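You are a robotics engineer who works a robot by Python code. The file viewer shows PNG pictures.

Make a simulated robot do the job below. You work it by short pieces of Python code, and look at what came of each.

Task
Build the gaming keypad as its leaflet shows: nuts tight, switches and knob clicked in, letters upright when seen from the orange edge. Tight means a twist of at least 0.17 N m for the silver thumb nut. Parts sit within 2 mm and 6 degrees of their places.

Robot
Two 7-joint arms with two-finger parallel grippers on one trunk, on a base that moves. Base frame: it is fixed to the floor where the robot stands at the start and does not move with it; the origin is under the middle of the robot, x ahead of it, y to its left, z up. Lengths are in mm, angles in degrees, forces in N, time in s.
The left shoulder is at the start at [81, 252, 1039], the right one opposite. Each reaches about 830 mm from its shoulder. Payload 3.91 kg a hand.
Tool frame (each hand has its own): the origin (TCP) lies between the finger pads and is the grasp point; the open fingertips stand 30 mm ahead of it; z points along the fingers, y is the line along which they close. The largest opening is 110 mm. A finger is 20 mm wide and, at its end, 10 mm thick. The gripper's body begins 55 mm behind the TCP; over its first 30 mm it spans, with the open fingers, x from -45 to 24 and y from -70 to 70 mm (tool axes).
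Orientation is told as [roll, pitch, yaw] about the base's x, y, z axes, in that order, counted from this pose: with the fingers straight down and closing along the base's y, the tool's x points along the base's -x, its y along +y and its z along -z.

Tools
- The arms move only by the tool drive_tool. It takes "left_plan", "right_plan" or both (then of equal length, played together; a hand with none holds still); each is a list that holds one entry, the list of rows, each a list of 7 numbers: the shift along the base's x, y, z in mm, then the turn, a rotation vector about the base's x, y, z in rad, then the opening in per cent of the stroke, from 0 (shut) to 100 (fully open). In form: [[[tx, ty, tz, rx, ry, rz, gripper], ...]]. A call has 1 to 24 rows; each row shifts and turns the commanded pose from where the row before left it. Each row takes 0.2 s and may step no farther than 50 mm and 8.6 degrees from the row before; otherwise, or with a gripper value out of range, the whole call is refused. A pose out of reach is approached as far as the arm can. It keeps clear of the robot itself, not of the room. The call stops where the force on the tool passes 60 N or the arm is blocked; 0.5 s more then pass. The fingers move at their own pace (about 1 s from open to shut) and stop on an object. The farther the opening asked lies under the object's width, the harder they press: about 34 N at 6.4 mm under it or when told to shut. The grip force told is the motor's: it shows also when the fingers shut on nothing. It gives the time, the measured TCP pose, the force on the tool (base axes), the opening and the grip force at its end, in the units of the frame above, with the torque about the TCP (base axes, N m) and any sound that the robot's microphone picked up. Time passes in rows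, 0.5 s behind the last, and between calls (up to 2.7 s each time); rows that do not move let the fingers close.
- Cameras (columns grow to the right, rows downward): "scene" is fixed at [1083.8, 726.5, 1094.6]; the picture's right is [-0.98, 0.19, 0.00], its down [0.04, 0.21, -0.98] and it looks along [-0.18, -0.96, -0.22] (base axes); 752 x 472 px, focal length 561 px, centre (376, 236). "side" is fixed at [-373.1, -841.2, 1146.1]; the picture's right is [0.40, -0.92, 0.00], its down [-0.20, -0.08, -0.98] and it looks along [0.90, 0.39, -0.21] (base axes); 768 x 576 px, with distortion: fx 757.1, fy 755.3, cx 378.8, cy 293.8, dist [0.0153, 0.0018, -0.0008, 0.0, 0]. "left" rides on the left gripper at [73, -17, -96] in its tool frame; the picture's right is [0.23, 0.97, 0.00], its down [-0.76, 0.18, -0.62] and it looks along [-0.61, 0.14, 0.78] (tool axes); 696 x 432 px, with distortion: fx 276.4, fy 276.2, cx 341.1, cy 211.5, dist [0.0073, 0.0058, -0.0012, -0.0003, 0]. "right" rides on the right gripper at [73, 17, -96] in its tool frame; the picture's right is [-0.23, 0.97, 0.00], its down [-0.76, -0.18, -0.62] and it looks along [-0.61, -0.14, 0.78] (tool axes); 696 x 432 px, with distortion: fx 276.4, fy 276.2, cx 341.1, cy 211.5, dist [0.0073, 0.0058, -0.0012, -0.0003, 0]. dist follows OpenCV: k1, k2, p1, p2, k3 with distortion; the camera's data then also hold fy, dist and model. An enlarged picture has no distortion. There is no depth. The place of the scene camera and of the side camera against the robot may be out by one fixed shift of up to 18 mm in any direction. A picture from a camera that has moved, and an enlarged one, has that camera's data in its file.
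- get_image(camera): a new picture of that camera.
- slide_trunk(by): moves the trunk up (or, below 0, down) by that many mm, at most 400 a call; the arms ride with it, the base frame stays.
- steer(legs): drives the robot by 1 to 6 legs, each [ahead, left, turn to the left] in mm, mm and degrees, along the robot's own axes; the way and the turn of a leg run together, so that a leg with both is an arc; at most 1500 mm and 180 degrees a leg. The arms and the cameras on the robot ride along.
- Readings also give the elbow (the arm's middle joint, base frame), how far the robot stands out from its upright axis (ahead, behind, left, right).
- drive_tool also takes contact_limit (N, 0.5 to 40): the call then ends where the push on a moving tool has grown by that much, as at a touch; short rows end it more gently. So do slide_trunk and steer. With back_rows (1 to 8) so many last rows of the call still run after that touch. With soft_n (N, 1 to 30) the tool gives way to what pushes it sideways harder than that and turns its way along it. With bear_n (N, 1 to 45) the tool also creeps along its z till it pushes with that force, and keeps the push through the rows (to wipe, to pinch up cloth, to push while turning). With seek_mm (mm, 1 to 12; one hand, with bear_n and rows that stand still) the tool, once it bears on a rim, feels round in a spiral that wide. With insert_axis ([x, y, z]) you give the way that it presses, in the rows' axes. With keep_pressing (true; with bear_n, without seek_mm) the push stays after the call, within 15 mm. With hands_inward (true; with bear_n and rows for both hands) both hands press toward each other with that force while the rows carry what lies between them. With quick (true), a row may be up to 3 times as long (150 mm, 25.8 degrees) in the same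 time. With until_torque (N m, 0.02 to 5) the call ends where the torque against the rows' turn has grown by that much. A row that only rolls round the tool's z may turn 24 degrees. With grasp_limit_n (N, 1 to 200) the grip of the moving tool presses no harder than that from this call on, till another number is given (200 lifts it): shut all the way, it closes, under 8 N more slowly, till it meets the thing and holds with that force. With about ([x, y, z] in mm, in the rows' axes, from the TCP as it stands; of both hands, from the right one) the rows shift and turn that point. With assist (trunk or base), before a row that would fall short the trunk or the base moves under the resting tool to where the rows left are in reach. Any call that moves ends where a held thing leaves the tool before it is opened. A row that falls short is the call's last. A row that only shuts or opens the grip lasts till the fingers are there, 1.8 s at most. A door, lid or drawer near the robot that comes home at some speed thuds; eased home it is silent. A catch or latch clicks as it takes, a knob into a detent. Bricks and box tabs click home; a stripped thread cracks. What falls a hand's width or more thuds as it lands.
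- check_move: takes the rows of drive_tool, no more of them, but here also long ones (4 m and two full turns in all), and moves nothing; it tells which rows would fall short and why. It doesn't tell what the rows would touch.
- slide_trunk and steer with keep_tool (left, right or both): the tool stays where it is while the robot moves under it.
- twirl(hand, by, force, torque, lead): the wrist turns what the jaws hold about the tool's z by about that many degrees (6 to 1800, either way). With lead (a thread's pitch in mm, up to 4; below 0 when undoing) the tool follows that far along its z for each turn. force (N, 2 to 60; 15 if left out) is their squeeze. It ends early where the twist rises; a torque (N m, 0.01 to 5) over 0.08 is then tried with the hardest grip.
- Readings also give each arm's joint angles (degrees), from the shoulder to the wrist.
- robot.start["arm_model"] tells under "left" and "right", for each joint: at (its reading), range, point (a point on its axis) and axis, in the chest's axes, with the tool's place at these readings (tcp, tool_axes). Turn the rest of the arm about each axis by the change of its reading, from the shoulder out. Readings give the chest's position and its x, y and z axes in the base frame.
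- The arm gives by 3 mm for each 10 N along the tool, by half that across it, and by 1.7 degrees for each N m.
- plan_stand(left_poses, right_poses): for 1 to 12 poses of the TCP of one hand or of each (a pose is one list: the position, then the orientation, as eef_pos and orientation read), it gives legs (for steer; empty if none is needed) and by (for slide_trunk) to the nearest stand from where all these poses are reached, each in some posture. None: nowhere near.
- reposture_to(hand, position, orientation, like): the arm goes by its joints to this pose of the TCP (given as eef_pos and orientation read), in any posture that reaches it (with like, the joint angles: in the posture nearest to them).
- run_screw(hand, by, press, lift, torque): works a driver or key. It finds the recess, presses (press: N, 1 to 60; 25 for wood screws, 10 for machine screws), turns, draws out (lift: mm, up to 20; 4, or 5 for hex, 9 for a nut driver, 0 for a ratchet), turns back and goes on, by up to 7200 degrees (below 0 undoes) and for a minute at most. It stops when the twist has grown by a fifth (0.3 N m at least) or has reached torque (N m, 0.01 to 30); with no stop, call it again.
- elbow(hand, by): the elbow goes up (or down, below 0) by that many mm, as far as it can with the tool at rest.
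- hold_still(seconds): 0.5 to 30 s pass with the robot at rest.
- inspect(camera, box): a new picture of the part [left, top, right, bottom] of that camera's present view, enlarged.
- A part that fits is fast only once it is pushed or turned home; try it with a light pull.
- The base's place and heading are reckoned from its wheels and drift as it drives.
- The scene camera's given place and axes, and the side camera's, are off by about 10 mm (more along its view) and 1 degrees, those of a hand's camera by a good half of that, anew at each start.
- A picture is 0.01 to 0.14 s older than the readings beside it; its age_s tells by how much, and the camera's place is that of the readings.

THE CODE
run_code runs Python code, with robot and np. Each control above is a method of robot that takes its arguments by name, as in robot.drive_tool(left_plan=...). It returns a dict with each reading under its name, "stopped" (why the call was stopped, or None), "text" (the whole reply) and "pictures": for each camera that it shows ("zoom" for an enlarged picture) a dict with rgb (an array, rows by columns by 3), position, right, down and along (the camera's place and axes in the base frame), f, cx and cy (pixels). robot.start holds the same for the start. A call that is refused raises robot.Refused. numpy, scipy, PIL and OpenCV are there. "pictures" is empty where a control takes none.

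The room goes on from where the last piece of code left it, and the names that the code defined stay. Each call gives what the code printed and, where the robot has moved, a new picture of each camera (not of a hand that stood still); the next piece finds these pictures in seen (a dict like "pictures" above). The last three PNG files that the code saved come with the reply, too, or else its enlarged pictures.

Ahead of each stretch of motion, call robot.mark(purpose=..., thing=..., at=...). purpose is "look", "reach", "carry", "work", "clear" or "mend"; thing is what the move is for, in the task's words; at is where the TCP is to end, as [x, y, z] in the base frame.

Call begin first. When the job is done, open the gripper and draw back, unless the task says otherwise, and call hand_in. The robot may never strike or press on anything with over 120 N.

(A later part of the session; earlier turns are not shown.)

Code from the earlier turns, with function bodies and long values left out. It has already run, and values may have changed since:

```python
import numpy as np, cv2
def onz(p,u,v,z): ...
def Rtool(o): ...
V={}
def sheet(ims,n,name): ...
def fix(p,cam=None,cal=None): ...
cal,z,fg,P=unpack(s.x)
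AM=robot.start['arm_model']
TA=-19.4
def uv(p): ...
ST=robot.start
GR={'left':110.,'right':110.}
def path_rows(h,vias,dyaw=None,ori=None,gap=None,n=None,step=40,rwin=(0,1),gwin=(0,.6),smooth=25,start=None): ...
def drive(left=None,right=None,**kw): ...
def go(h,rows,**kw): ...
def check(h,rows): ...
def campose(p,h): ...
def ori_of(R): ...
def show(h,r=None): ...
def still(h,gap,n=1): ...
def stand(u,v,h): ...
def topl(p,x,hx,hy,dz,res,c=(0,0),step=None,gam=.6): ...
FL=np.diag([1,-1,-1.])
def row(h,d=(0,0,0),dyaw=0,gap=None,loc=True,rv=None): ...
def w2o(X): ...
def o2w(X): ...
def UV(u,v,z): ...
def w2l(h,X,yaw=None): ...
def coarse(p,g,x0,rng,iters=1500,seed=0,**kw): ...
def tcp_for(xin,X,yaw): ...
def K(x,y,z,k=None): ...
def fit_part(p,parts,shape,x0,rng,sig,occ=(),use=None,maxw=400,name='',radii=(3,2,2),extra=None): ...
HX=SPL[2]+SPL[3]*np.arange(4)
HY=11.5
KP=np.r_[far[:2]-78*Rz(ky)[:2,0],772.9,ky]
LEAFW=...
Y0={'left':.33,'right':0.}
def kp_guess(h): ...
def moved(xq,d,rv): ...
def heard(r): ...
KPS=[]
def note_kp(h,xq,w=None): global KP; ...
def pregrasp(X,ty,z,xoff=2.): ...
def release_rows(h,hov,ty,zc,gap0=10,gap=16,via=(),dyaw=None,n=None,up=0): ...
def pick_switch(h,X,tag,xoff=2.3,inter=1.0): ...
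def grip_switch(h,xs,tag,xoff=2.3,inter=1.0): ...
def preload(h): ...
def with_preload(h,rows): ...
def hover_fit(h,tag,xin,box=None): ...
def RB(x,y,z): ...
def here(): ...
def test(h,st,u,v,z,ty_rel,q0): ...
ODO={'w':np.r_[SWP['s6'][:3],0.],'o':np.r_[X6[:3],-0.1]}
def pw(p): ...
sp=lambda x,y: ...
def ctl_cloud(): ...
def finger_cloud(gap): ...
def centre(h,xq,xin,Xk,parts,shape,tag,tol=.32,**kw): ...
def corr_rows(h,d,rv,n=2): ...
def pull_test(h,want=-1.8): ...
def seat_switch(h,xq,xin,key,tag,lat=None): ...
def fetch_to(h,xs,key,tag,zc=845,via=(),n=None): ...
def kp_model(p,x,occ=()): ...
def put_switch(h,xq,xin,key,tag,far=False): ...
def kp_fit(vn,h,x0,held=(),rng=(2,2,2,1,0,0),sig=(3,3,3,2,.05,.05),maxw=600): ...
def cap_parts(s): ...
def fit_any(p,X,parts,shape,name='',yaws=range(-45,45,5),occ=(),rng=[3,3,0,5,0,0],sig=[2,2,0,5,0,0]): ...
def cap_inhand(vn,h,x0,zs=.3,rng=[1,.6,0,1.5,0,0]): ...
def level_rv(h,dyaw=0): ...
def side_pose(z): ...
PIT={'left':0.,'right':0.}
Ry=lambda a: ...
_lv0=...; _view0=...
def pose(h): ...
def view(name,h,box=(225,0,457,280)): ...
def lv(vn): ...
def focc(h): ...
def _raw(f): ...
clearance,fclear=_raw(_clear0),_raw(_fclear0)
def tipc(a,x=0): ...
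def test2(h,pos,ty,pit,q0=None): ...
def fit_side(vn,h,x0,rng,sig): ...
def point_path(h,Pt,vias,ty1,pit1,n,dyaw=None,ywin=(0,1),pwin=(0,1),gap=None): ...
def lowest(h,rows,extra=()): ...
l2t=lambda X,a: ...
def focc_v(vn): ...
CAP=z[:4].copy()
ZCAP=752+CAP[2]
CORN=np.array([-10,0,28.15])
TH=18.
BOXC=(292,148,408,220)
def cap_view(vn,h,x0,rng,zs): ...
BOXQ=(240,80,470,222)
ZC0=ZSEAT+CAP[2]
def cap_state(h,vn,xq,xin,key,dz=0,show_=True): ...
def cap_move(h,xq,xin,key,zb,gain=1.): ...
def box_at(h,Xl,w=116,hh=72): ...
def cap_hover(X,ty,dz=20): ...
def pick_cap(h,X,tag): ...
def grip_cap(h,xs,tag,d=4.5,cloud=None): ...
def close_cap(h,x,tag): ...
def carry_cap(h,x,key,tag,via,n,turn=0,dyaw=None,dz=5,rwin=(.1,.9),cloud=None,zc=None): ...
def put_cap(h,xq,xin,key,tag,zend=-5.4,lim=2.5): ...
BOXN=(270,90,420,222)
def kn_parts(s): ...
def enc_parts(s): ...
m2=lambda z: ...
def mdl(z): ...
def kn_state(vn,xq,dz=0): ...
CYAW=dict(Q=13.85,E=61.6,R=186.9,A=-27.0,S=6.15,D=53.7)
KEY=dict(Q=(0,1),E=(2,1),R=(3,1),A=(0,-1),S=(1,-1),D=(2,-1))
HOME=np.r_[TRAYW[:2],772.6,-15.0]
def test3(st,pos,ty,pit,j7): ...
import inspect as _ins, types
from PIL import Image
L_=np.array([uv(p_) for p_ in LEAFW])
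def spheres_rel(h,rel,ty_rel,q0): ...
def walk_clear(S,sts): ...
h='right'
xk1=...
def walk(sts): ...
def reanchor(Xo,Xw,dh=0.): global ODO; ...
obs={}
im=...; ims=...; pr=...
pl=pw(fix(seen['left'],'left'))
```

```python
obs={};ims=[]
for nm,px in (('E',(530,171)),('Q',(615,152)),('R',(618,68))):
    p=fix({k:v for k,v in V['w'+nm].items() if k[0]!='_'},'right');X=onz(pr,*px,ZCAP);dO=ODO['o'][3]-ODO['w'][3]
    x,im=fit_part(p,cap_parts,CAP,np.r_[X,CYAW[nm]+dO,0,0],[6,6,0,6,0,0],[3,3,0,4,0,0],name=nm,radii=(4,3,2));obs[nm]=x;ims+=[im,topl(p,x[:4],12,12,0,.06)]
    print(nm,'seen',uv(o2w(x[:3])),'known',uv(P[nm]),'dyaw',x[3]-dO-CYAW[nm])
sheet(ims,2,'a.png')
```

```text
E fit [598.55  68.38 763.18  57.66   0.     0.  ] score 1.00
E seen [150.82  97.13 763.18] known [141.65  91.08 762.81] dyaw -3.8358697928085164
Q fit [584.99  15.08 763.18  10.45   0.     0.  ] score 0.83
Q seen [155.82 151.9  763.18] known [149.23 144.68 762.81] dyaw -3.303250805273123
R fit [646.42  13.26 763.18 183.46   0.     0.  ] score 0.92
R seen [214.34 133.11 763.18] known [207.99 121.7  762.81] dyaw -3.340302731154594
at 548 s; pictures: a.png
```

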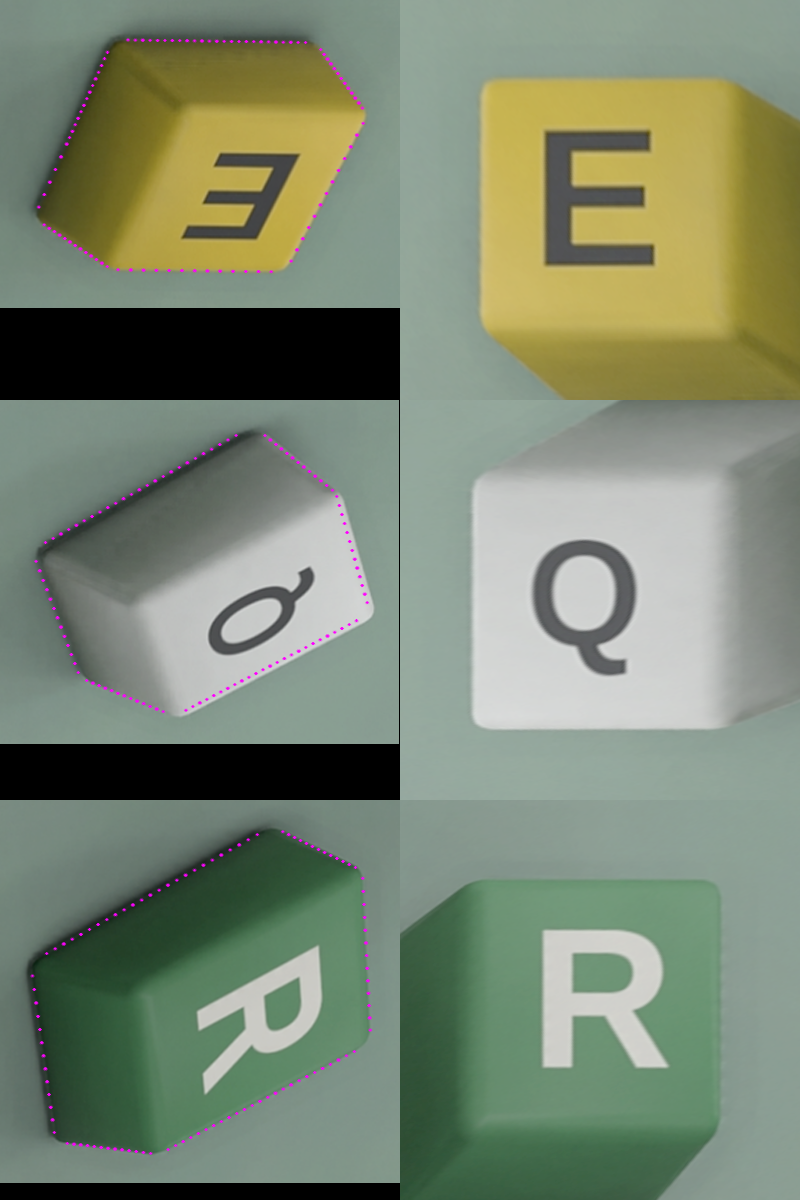

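```python
reanchor(np.mean([obs[k][:3] for k in obs],0),np.mean([P[k] for k in obs],0),3.3)
for k in obs: print(k,uv(o2w(obs[k][:3]))-uv(P[k]))
pl=pw(fix(seen['left'],'left'))
for px in ((261,5),(250,120),(234,252)): print('edge L',uv(onz(pl,*px,752)))
a=here();print(uv(a[:2]),a[2]-TA)
st=stand(375,-318,-90)
S,q,e=spheres_rel('left',(340,480,900),94.5,ST['left_joint angles']);c1=walk_clear(S,[a,st])
S,q,e=spheres_rel('right',(375,66,850),-85.7,ST['right_joint angles']);c2=walk_clear(S,[a,st]);print(c1,c2)
if c1[0][0]>50 and c2[0][0]>50:
    robot.mark(purpose='carry',thing='keypad',at=list(map(float,w2o(np.r_[HOME[:2],850]))))
    r=walk([st]);show(h)
view('kb4',h,(150,0,540,330));xk4,im=kp_fit('kb4',h,xk1,maxw=500);Image.fromarray(im).save('a.png')
```

```text
E [ 0.09 -0.81  0.37]
Q [ 0.66 -0.02  0.37]
R [-0.76  0.83  0.37]
edge L [559.98  -3.8  752.  ]
edge L [644.19  -5.13 752.  ]
edge L [820.97  -4.57 752.  ]
[ 120.55 -414.69] -89.79999999999998
[(84, 11, 25)] [(95, 15, 32)]
[[ 97. 254.  -0.]]
None []
now uv [ 378.65 -319.9 ] -90.1 gap 57.9 [-0.1, 0.5, -5.3]
right t 558.4 pos [896.5  -20.35 852.67] ori [  0.16   0.06 161.18] F [-0.1, 0.5, -5.3] T [-0.01, -0.02, 0.03] gap 57.9 34.0 q [121.1, 1.4, -86.9, 104.3, -91.9, 93.6, 8.6] elbow [598.8, 60.5, 1020.1] | stopped: None
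kb4 plate [ -1.73   0.03 -12.24  -0.02  -0.2   -0.09] n 590 score 0.91
at 558 s; pictures: scene, right, left, side, a.png
```

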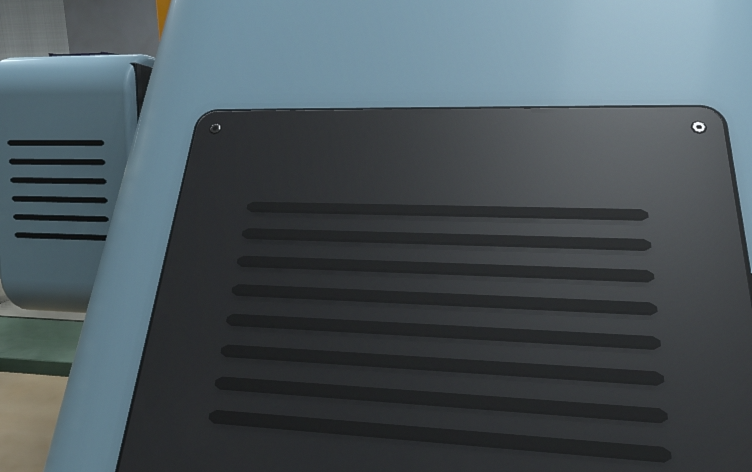

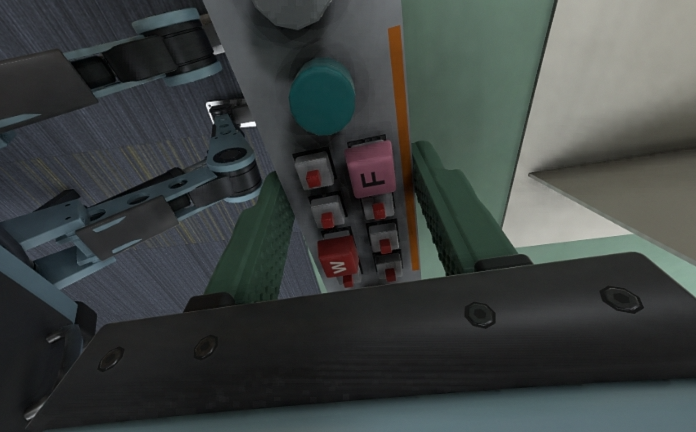

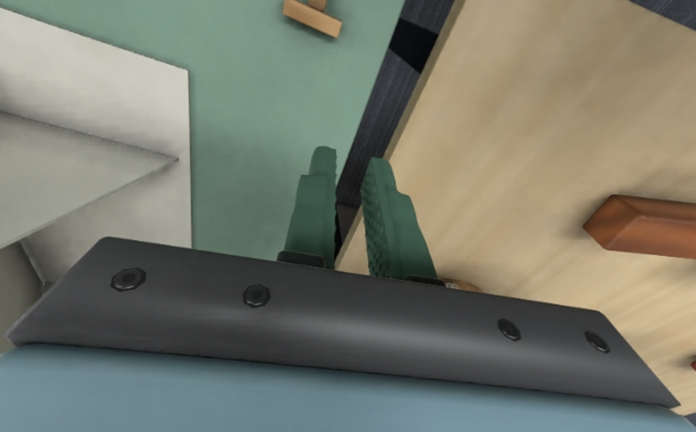

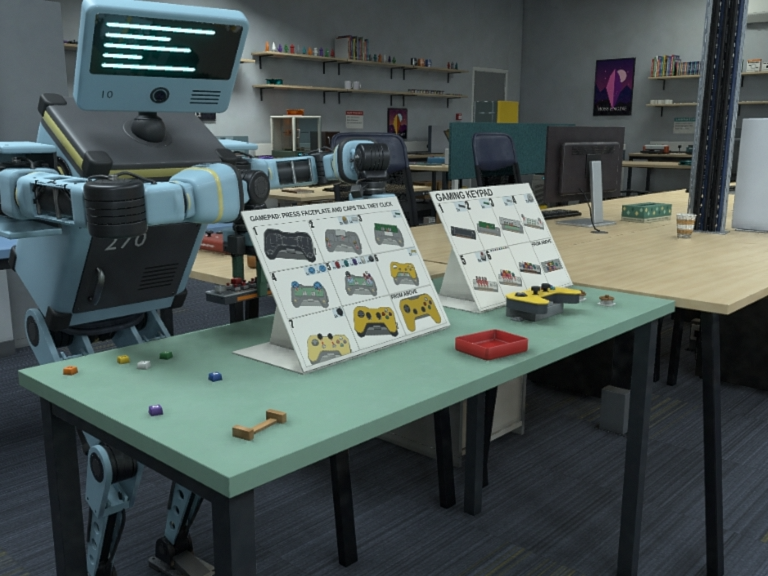

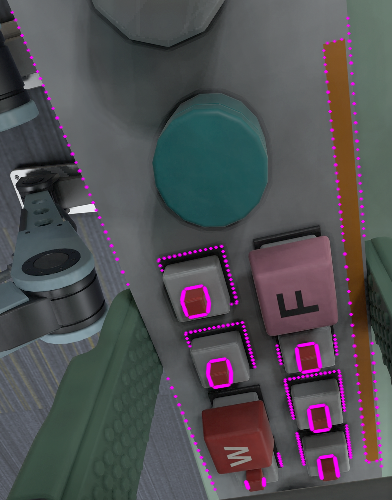

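```python
pr=fix(seen['right'],'right');pw_=pw(pr)
for px in ((555,5),(505,248),(528,174)): print('leaflet base',uv(onz(pw_,*px,753)))
pl=pw(fix(seen['left'],'left'))
for px in ((405,5),(338,190)): print('edge L',uv(onz(pl,*px,752)))
dO=ODO['o'][3]-ODO['w'][3]
Xh=w2o(HOME[:3]);tg,ty=tcp_for(xk4,Xh,HOME[3]+dO);print(tg,ty,pose(h)[0],ori_of(pose(h)[1]))
tg[2]=785.4
rows=path_rows(h,[tg+[0,0,30],tg+[0,0,6]],ori=[0,0,ty],n=7,rwin=(0,.7),smooth=20)+still(h,0,1)
cl=clearance(right=rows)
if cl[h][0]>30:
    robot.mark(purpose='carry',thing='keypad',at=list(map(float,tg)))
    r=go(h,rows)
    r=go(h,[row(h,(0,0,-1.5))]*6+still(h,0,1),contact_limit=5);print(heard(r))
view('kb5',h,(150,0,540,330));xq,im=kp_fit('kb5',h,xk4,maxw=500);Image.fromarray(im).save('a.png')
```

```text
leaflet base [497.54 179.83 753.  ]
leaflet base [302.97 192.94 753.  ]
leaflet base [387.24 193.62 753.  ]
edge L [782.56  -0.18 752.  ]
edge L [945.84  -1.04 752.  ]
[913.18 -30.53 784.84] -198.38365164320044 [896.5  -20.35 852.67] [  0.16   0.06 161.18]
clearance {'left': (86, 0, 10), 'right': (92, 2, 30), 'between': (187, 2)} q end {'left': [119.0, 100.0, -76.0, 125.0, -84.0, 97.0, -60.0], 'right': [116.0, -2.0, -93.0, 99.0, -98.0, 89.0, 7.0]}
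right t 560.1 pos [912.41 -30.64 788.59] ori [ -0.03   0.02 161.65] F [-0.2, 0.6, -6.0] T [-0.02, -0.01, -0.02] gap 57.9 33.6 q [115.7, -1.7, -92.8, 99.4, -98.4, 88.8, 6.7] elbow [614.7, 61.1, 987.0] | stopped: None
STOPPED stopped in row 6 (right hand): the force on the tool changed by as much as was asked; the commanded pose now lies on the row's line, as far along as the tool got
right t 561.8 pos [912.63 -30.96 785.59] ori [  0.06  -0.01 161.63] F [0.7, 0.0, -5.9] T [0.01, 0.03, -0.02] gap 57.9 33.1 q [115.5, -1.7, -93.0, 99.2, -98.7, 88.5, 6.6] elbow [617.4, 60.5, 988.3] | stopped: stopped in row 6 (right hand): the force on the tool changed by as much as was asked; the commanded pose now lies on the row's line, as far along as the tool got
["stopped in row 6 (right hand): the force on the tool changed by as much as was asked; the commanded pose now lies on the row's line, as far along as the tool got"]
kb5 plate [ -1.75   0.02 -12.22  -0.01  -0.12  -0.07] n 589 score 0.95
at 562 s; pictures: scene, right, side, a.png
```

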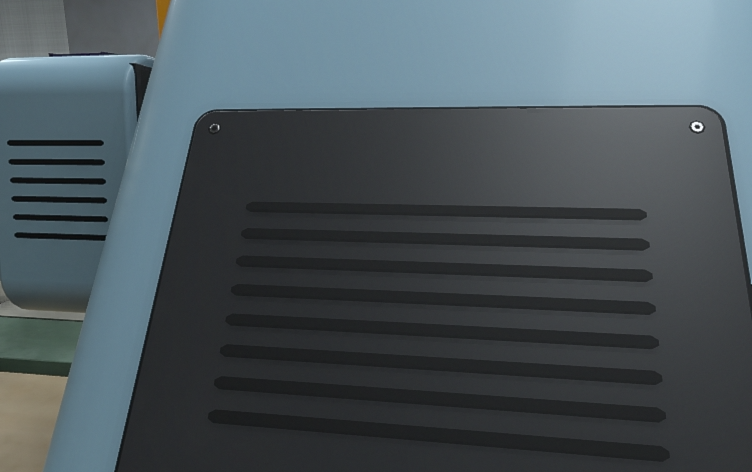

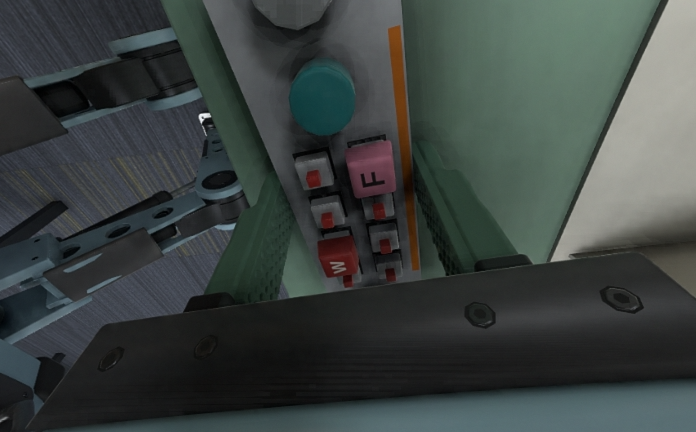

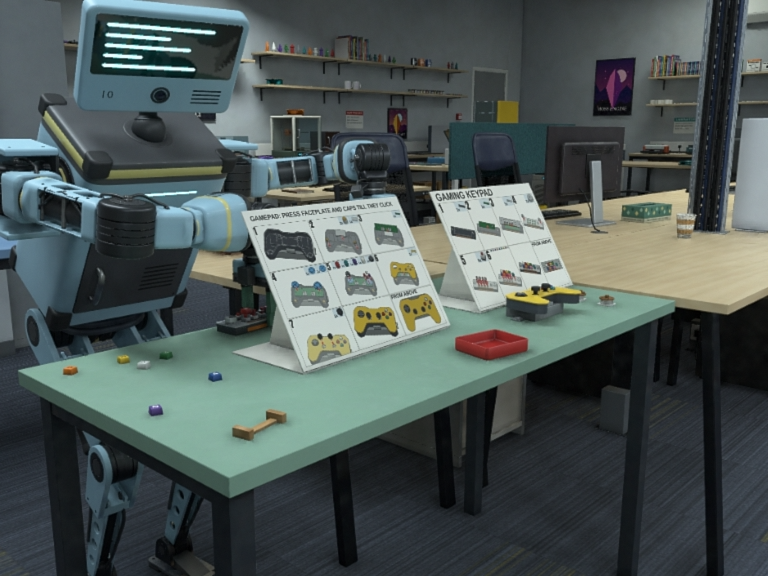

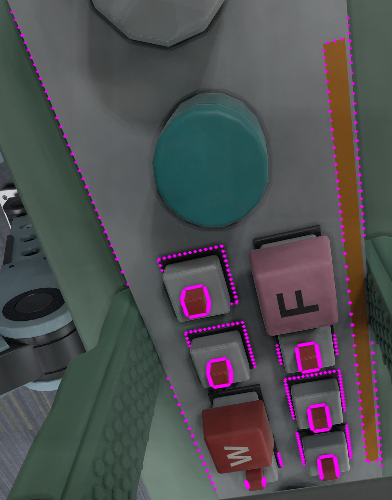

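```python
KPS.clear();print(note_kp(h,xq),uv(o2w(KP[:3])))
L1=L_[(L_[:,0]<800)]
for z0 in (752,780,820,860,900,950,1000):
    s_=L1[(L1[:,2]>=z0)&(L1[:,2]<z0+30)];print(z0,len(s_),s_.min(0).round(),s_.max(0).round())
print(CORN,TH,Y0,ZC0,ZCAP,BOXN,BOXQ,BOXC)
dO=ODO['o'][3]-ODO['w'][3]
def capX(nm): return np.r_[w2o(P[nm])[:2],ZCAP,CYAW[nm]+ODO['o'][3]-ODO['w'][3]]
for nm,turn,j7 in (('Q',0,-20),('S',90,80),('E',0,-70),('R',0,150),('A',0,20),('D',90,30)):
    X=capX(nm);ty=X[3]+180-turn;hov=cap_hover(X,ty,-4);key=KEY[nm]
    q0=[112,30,-86,110,-98,88,j7];a=test2(h,hov,ty,TH,q0)
    ty2=KP[3]-turn+180;b=test2(h,cap_hover(K(HX[key[0]],key[1]*HY,18.2),ty2,-4),ty2,TH,[116,0,-93,100,-98,88,7+turn])
    print(nm,round(ty),a[:2],a[2][0],'| place',round(ty2),b[:2],b[2][0])
Image.fromarray(seen['right']['rgb']).save('a.png')
```

```text
[910.97 -30.4  773.37 -18.38] [468.03  60.26 773.37]
752 240 [313. 177. 755.] [741. 376. 781.]
780 260 [313. 186. 781.] [741. 361. 809.]
820 240 [312. 201. 824.] [740. 338. 849.]
860 195 [311. 214. 864.] [739. 314. 884.]
900 240 [310. 229. 901.] [738. 296. 927.]
950 220 [309. 235. 952.] [737. 267. 978.]
1000 135 [ 308.  212. 1004.] [ 736.  239. 1021.]
[-10.     0.    28.15] 18.0 {'left': 0.33, 'right': 0.0} 23.601516654109062 763.181516654109 (270, 90, 420, 222) (240, 80, 470, 222) (292, 148, 408, 220)
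Q 190 ([106, 54, -79, 109, -84, 84, -70], np.float64(0.0)) (149, 15) | place 162 ([112, 17, -86, 118, -101, 77, 6], np.float64(0.0)) (93, 8)
S 93 ([109, 83, -89, 136, -110, 66, 31], np.float64(0.0)) (262, 15) | place 72 ([122, 2, -95, 113, -111, 91, 107], np.float64(0.0)) (101, 15)
E 238 ([109, 53, -84, 116, -83, 94, -109], np.float64(0.0)) (134, 14) | place 162 ([113, 9, -87, 112, -102, 78, 8], np.float64(0.0)) (99, 8)
R 364 ([117, 35, -95, 121, -108, 101, 150], np.float64(0.0)) (85, 14) | place 162 ([113, 5, -87, 109, -102, 78, 8], np.float64(0.0)) (103, 32)
A 150 ([109, 37, -78, 82, -91, 77, -40], np.float64(0.0)) (45, 15) | place 162 ([113, 17, -86, 114, -100, 77, 2], np.float64(0.0)) (71, 8)
D 140 ([110, 39, -74, 56, -88, 80, -59], np.float64(0.0)) (212, 15) | place 72 ([122, -2, -95, 109, -111, 91, 107], np.float64(0.0)) (102, 15)
at 562 s; pictures: a.png
```

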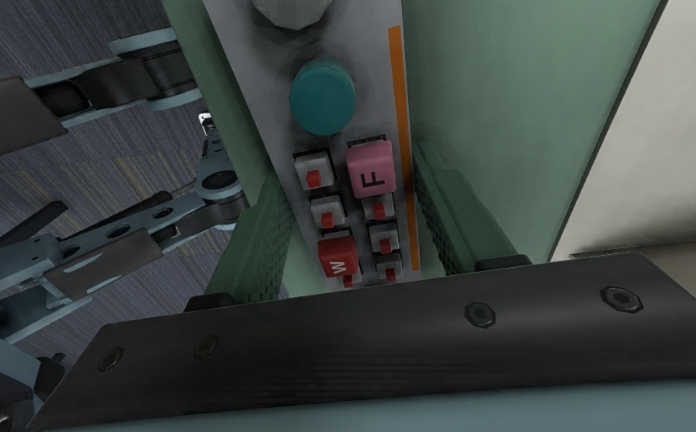

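```python
X=capX('Q');ty=X[3]+180
p0,R0=pose(h);E0=p0+R0@CORN
pre=[row(h,(0,0,-1.0),gap=0),row(h,gap=72)]
vias=[E0+[0,0,53],UV(330,70,812),UV(200,135,800),np.r_[X[:2],ZCAP+20]]
rows=point_path(h,CORN,vias,ty,TH,15,ywin=(.3,.95),pwin=(.25,.9),gap=72)
zz=np.cumsum([r_[2] for r_ in rows]);k=int(np.argmax(zz>42))+2
for r_ in rows[k:]: r_[6]=24/1.1
rows[0][2]+=1.0
allr=pre+rows+still(h,24,3)
print(lowest(h,allr),k);fc=fclear(h,allr,LEAFW);print(fc);cl=clearance(right=allr);check(h,allr)
if fc[0]>20 and cl[h][0]>20:
    robot.mark(purpose='clear',thing='keypad',at=list(map(float,p0)))
    r=drive(right=pre);show(h)
    robot.mark(purpose='reach',thing='Q cap',at=list(map(float,cap_hover(X,ty))))
    r=drive(right=rows+still(h,24,3));PIT[h]=TH;show(h)
    xs=pick_cap(h,X,'Q')
```

```text
max row 31.3 17.48
[4.3, 4.3, 23.1, 43.8, 57.9, 58.8, 59.1, 59.4, 59.3, 57.5, 55.1, 52.8, 50.6, 47.8, 42.8, 36.5, 31.0, 31.0, 31.0, 31.0] 4
(np.float64(65.4), 10)
clearance {'left': (85, 0, 10), 'right': (65, 10, 15), 'between': (190, 2)} q end {'left': [119.0, 100.0, -75.0, 125.0, -83.0, 98.0, -60.0], 'right': [110.0, 43.0, -82.0, 119.0, -109.0, 109.0, 148.0]}
every row is in reach
right t 562.4 pos [914.02 -31.5  785.27] ori [-0.19 -0.04  0.02] F [-0.8, 0.1, -0.6] T [0.03, 0.02, 0.04] gap 71.7 0.0 q [115.4, -1.7, -93.1, 99.1, -98.8, 88.5, 6.5] elbow [615.6, 59.7, 986.3] | stopped: None
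Traceback (most recent call last):
  File "code211", line 15, in <module>
    r=drive(right=rows+still(h,24,3));PIT[h]=TH;show(h)
  File "code16", line 53, in drive
    r=upd(robot.drive_tool(**k))
          ~~~~~~~~~~~~~~~~^^^^^
Refused: row 5 steps farther than a row can; nothing moved
at 562 s; pictures: scene, right, side
```

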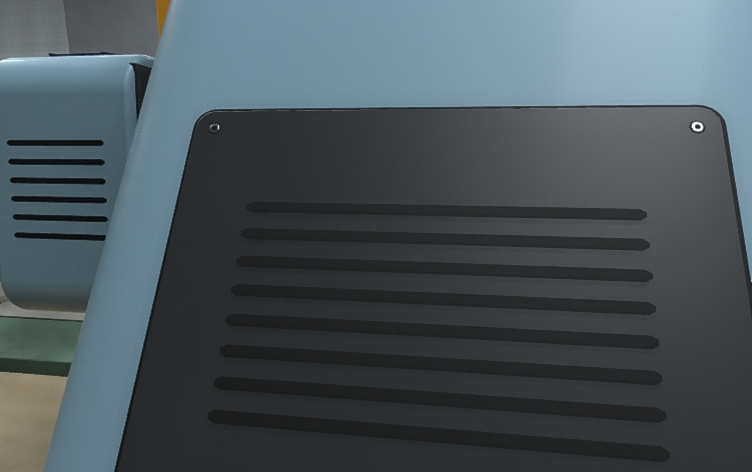

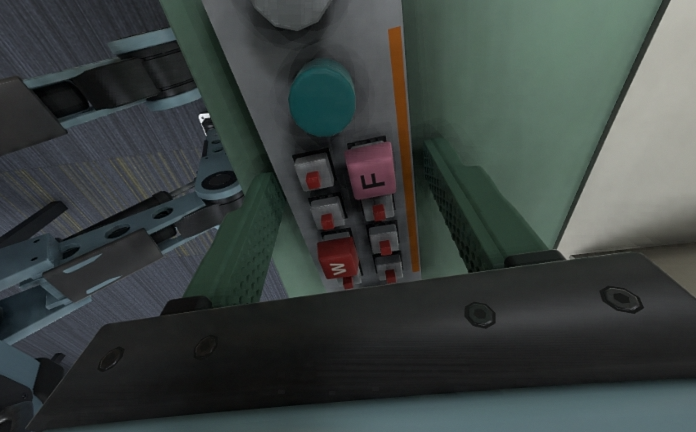

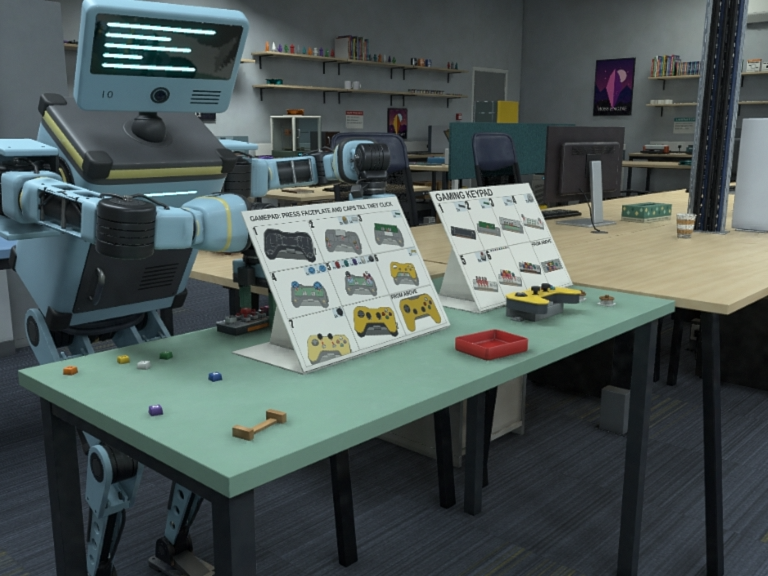

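```python
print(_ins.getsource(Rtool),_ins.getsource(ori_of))
import dis,builtins
def gl(code):
    s=set(i.argval for i in dis.get_instructions(code) if i.opname=='LOAD_GLOBAL')
    for c_ in code.co_consts:
        if isinstance(c_,types.CodeType): s|=gl(c_)
    return s
USED={}
for k_,v_ in list(globals().items()):
    fl_=[]
    if isinstance(v_,types.FunctionType): fl_=[v_]+[c_.cell_contents for c_ in (v_.__closure__ or []) if isinstance(c_.cell_contents,types.FunctionType)]
    elif isinstance(v_,type) and v_.__name__=='Sil': fl_=[m_ for m_ in vars(v_).values() if isinstance(m_,types.FunctionType)]
    for f_ in fl_:
        if f_.__globals__ is globals():
            for n_ in gl(f_.__code__):
                if n_ in globals() and not isinstance(globals()[n_],(types.FunctionType,types.ModuleType,type)): USED.setdefault(n_,set()).add(k_)
for n_ in sorted(USED): print(n_,sorted(USED[n_])[:6])
Image.fromarray(seen['right']['rgb']).save('a.png')
```

```text
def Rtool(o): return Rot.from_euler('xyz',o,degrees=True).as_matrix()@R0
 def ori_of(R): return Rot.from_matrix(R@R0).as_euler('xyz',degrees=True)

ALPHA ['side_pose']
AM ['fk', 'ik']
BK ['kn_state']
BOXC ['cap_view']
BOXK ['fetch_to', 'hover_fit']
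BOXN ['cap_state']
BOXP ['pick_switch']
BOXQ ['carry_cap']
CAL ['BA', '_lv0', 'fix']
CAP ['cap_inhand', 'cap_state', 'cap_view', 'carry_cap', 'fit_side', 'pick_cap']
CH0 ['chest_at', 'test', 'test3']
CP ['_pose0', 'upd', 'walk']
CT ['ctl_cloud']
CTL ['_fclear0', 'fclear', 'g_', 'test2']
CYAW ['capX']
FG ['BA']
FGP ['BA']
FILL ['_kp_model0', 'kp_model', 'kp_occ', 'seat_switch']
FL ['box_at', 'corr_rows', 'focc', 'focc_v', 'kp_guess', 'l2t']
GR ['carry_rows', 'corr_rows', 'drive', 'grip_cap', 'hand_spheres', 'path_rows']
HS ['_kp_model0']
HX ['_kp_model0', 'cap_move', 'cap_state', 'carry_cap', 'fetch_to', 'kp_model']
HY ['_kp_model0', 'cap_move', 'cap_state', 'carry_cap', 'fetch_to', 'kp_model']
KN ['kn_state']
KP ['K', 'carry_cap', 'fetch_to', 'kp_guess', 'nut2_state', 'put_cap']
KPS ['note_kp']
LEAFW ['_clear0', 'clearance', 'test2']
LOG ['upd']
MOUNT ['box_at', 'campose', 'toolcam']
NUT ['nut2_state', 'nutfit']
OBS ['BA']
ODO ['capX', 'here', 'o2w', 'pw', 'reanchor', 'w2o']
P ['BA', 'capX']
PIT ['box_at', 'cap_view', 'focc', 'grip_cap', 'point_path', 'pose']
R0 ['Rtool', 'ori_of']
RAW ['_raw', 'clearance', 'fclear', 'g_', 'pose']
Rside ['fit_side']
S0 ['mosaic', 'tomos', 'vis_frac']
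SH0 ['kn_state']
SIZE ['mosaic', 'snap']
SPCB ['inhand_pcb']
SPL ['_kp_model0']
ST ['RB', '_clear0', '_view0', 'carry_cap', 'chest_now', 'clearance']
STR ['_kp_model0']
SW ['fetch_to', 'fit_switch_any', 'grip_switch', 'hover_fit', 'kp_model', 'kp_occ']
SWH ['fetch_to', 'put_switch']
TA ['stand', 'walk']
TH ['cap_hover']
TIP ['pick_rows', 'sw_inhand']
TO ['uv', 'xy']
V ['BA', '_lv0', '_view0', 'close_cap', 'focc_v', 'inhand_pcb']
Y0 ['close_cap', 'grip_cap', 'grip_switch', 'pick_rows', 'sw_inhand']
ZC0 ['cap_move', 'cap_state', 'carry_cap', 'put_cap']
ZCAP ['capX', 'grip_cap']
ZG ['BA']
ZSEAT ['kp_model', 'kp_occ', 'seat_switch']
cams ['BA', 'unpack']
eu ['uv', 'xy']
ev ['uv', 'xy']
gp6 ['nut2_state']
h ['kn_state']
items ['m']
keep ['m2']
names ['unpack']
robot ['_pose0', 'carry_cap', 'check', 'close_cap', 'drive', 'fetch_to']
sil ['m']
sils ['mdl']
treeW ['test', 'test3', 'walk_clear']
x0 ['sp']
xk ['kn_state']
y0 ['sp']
at 562 s; pictures: a.png
```

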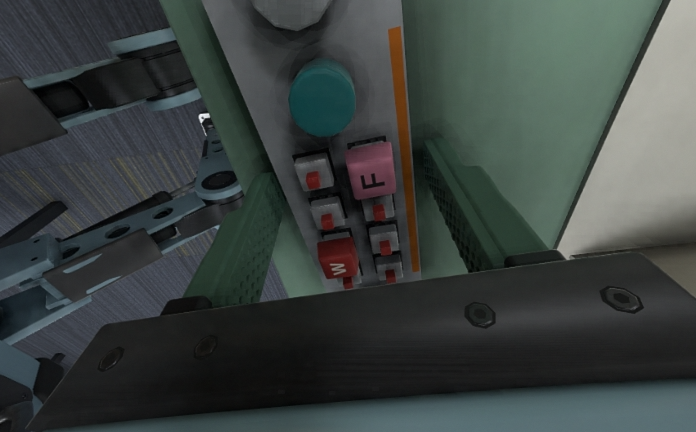

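```python
R0=np.diag([-1.,1,-1]);R0.setflags(write=False)
_drive0=drive
def drive(left=None,right=None,**kw):
    assert np.allclose(R0,np.diag([-1,1,-1]))
    return _drive0(left,right,**kw)
def rows_ok(rows):
    A_=np.array(rows);a_,b_=np.linalg.norm(A_[:,:3],axis=1).max(),np.degrees(np.linalg.norm(A_[:,3:6],axis=1)).max();print('max row',a_.round(1),b_.round(2),'n',len(rows));return a_<49.5 and b_<8.55
show(h)
view('kb6',h,(150,0,540,330));xq,im=kp_fit('kb6',h,kp_guess(h),maxw=500);print(note_kp(h,xq))
X=capX('Q');ty=X[3]+180
p0,Rn=pose(h);E0=p0+Rn@CORN
vias=[E0+[0,0,53],UV(330,70,812),UV(200,135,800),np.r_[X[:2],ZCAP+20]]
rows=point_path(h,CORN,vias,ty,TH,15,ywin=(.3,.95),pwin=(.25,.9),gap=72)
zz=np.cumsum([r_[2] for r_ in rows]);k=int(np.argmax(zz>42))+2
for r_ in rows[k:]: r_[6]=24/1.1
rows+=still(h,24,3)
print(lowest(h,rows),k);fc=fclear(h,rows,LEAFW);print(fc);cl=clearance(right=rows);check(h,rows)
if fc[0]>20 and cl[h][0]>20 and rows_ok(rows):
    robot.mark(purpose='reach',thing='Q cap',at=list(map(float,cap_hover(X,ty))))
    r=drive(right=rows);PIT[h]=TH;show(h)
    xs=pick_cap(h,X,'Q')
```

```text
right t 562.4 pos [914.02 -31.5  785.27] ori [  0.11   0.08 161.65] F [-0.8, 0.1, -0.6] T [0.03, 0.02, 0.04] gap 71.7 0.0 q [115.4, -1.7, -93.1, 99.1, -98.8, 88.5, 6.5] elbow [615.6, 59.7, 986.3] | stopped: None
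kb6 plate [ -1.91   0.09 -11.47  -0.04   0.01  -0.04] n 586 score 0.95
[912.25 -30.84 773.8  -18.39]
max row 30.1 3.48
[22.8, 43.6, 57.7, 58.5, 58.9, 59.3, 59.3, 57.6, 55.2, 52.9, 50.6, 47.9, 42.8, 36.6, 31.0, 31.0, 31.0, 31.0] 4
(np.float64(71.0), 9)
clearance {'left': (86, 0, 10), 'right': (71, 8, 14), 'between': (189, 0)} q end {'left': [119.0, 100.0, -75.0, 125.0, -83.0, 98.0, -60.0], 'right': [110.0, 55.0, -80.0, 110.0, -81.0, 85.0, -70.0]}
every row is in reach
max row 30.1 3.48 n 18
right t 566.1 pos [585.63  16.63 814.09] ori [  -0.09   -0.04 -169.65] F [0.8, -0.7, 0.0] T [-0.04, 0.0, 0.0] gap 24.4 0.0 q [108.5, 54.6, -78.5, 109.7, -81.6, 85.8, -69.5] elbow [394.3, 286.0, 987.3] | stopped: None
Q fit [ -2.28  -0.31 -50.87   0.11   0.     0.  ] score 0.97
letter yaw in hand -0.0
at 566 s; pictures: scene, right, side, b.png
```

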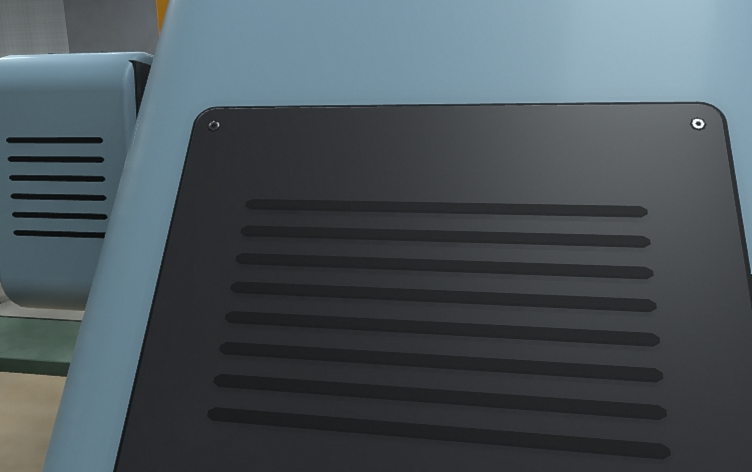

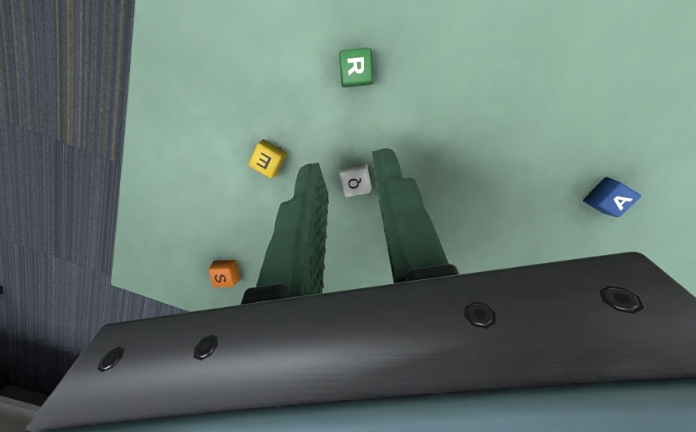

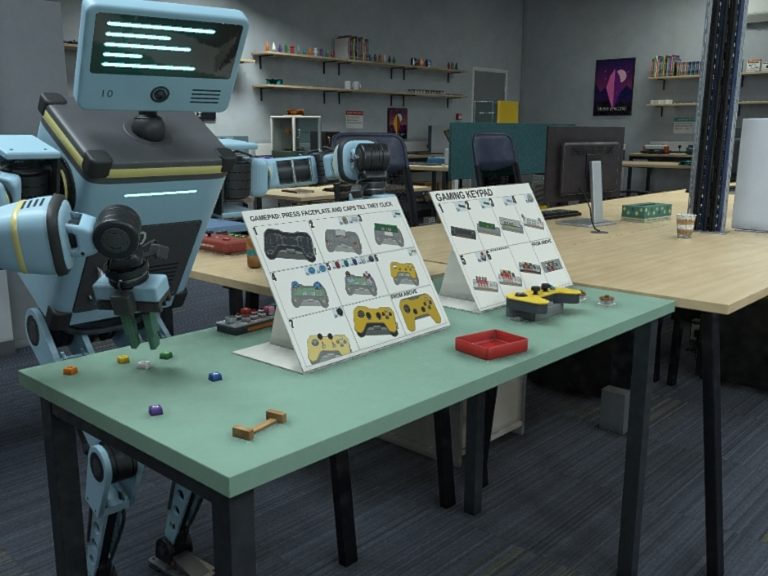

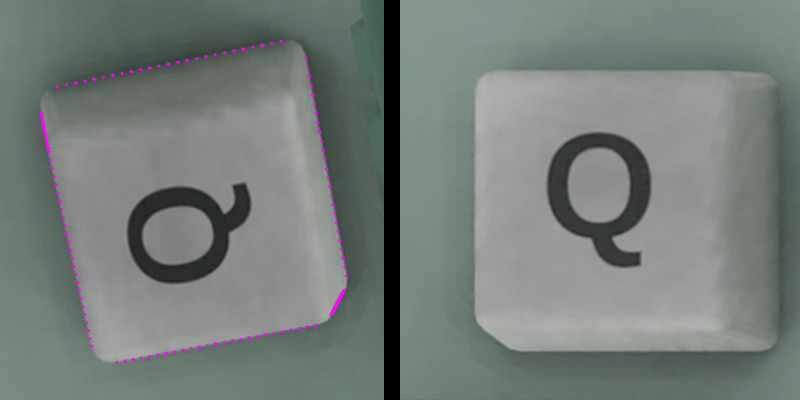

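```python
CX={}
def measure_cap(nm,hh='right',X=None):
    X=capX(nm) if X is None else X
    view('m'+nm,hh,box_at(hh,w2l(hh,X[:3])-[0,0,4]));p_=lv('m'+nm);x0=w2l(hh,X[:3],X[3])
    x,im=fit_part(p_,cap_parts,CAP,np.r_[x0,0,0],[6,6,0,5,0,0],[2,2,0.01,3,0,0],name=nm,radii=(4,3,2))
    pp,RR=pose(hh);CX[nm]=np.r_[pp+RR@FL@x[:3],x[3]+ori_of(RR)[2]+180];print(nm,CX[nm],'vs',X)
    return [im,topl(p_,x[:4],12,12,0,.06)]
ims=sum([measure_cap(nm) for nm in 'SERA'],[]);sheet(ims,4,'c.png')
x=grip_cap(h,xs,'Q',d=4.7,cloud=LEAFW)
```

```text
S fit [-51.79 106.3  -51.1   -7.97   0.     0.  ] score 1.00
S [515.53 111.96 763.18   2.38] vs [515.75 110.45 763.18   2.75]
E fit [ 21.33  49.88 -50.97  47.26   0.     0.  ] score 1.00
E [597.6   69.6  763.18  57.61] vs [598.15  67.67 763.18  58.2 ]
R fit [ 58.56 -12.83 -50.85 173.     0.     0.  ] score 0.98
R [645.5   14.6  763.18 183.36] vs [647.44  13.73 763.18 183.5 ]
A fit [ -41.73 -144.97  -50.72  -41.26    0.      0.  ] score 1.00
A [ 570.59 -133.41  763.19  -30.9 ] vs [ 572.72 -134.81  763.18  -30.4 ]
room (np.float64(141.1), 0)
Qo fit [  0.38   1.33 -25.15   0.18   0.     0.  ] score 0.93
   corner from top centre [-1.19 -1.33 -4.71]
at 567 s; pictures: scene, right, side, c.png, a.png
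```

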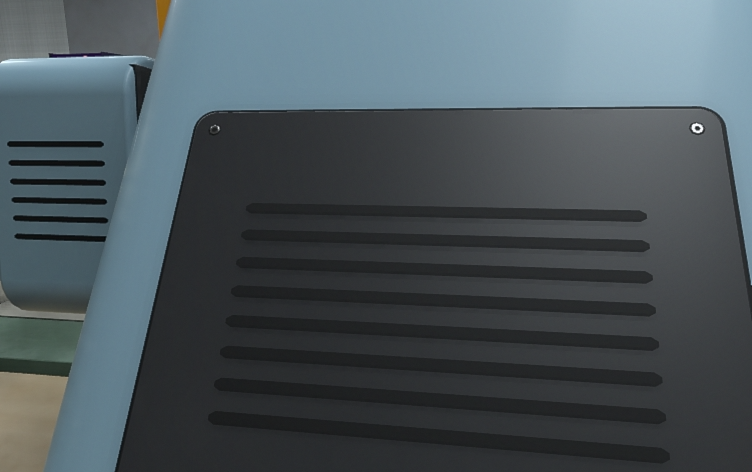

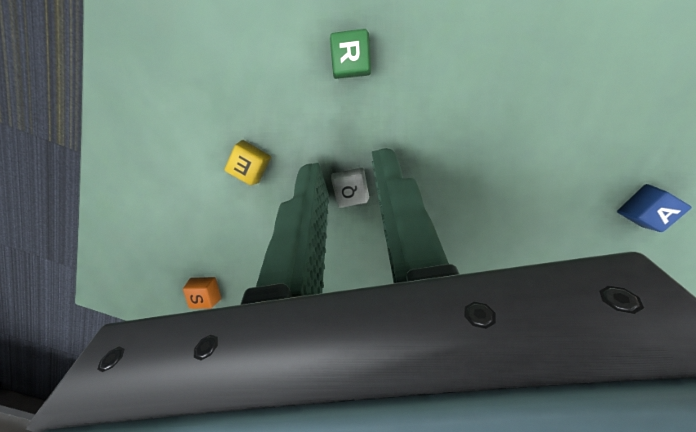

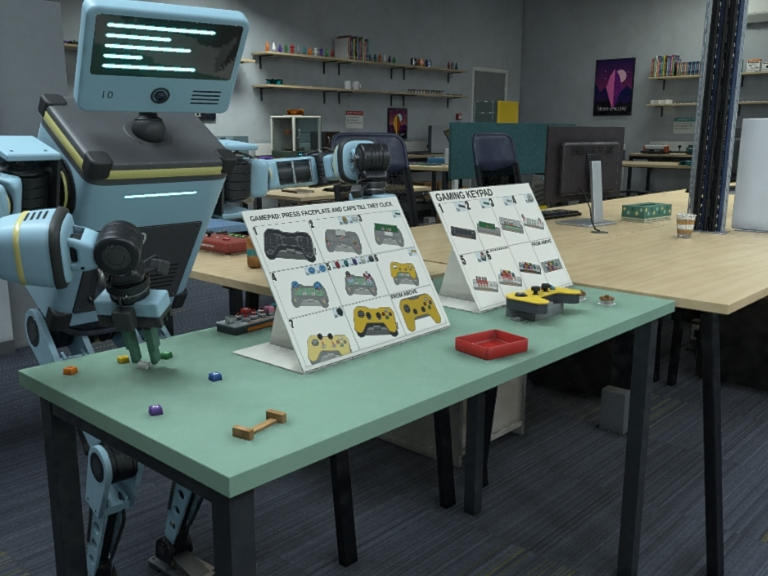

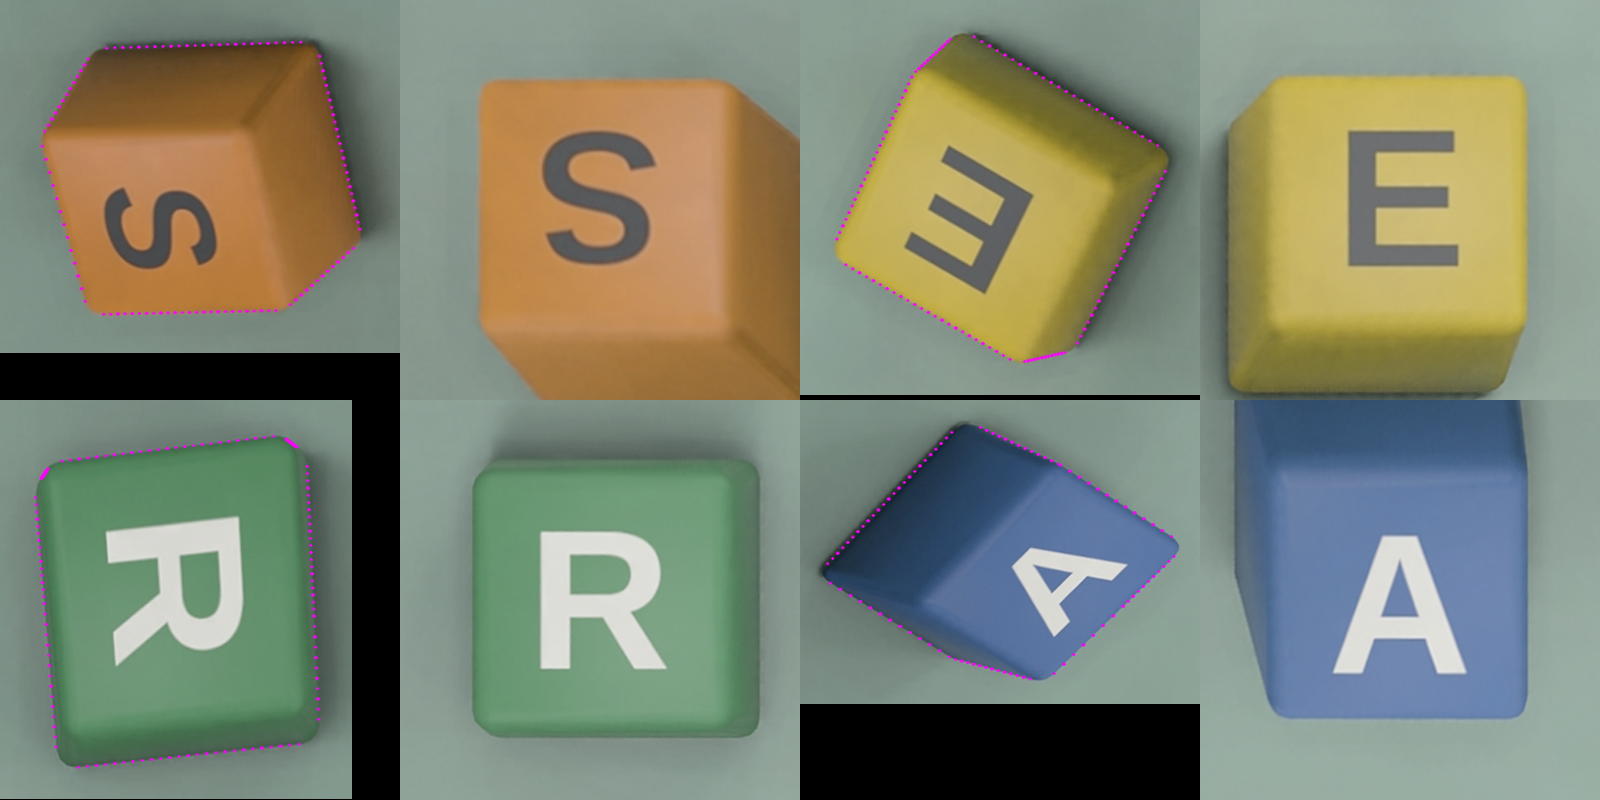

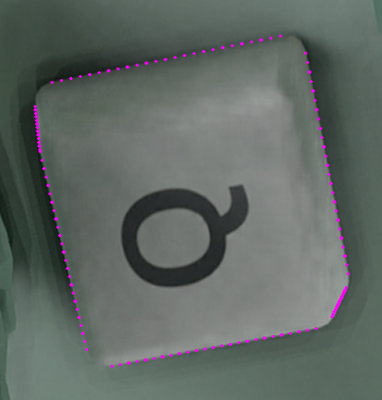

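```python
CX['S'][3]+=180
print([j['range'] for j in (AM['right']['joints'] if 'joints' in AM['right'] else [])] if isinstance(AM['right'],dict) else AM['right'])
def centre_close(h,x,tag):
    e=tipc(PIT[h],-10)+[0,Y0[h],0]-x[:3];d=-e[:2]*.85*(np.abs(e[:2])>.5)
    if np.abs(d).max()>0:
        drive(**{h:[row(h,(d[0],d[1],0))]+still(h,GR[h],1)});x0=x.copy();x0[:2]-=d
        x,im=cap_view(tag+'o',h,x0,[1.5,1.5,0,2,0,0],.3)
    return close_cap(h,x,tag)
xr,ok=centre_close(h,x,'Q')
```

```text
[]
Qo fit [ -0.84  -0.47 -24.39   0.11   0.     0.  ] score 0.93
   corner from top centre [ 0.03  0.47 -5.47]
right t 570.2 pos [584.18  16.32 791.28] ori [  -0.     -0.05 -169.32] F [0.3, 0.3, 0.4] T [-0.01, -0.03, 0.01] gap 15.6 8.5 q [108.2, 54.5, -81.3, 109.1, -82.9, 83.0, -70.9] elbow [395.0, 283.7, 981.6] | stopped: None
Qc fit [ -0.86  -0.94 -24.35  -0.28   0.     0.  ] score 0.93
   corner from top centre [ 0.04  0.94 -5.51]
held True [-0.11, 0.12, 0.31]
at 570 s; pictures: scene, right, side, c.png
```

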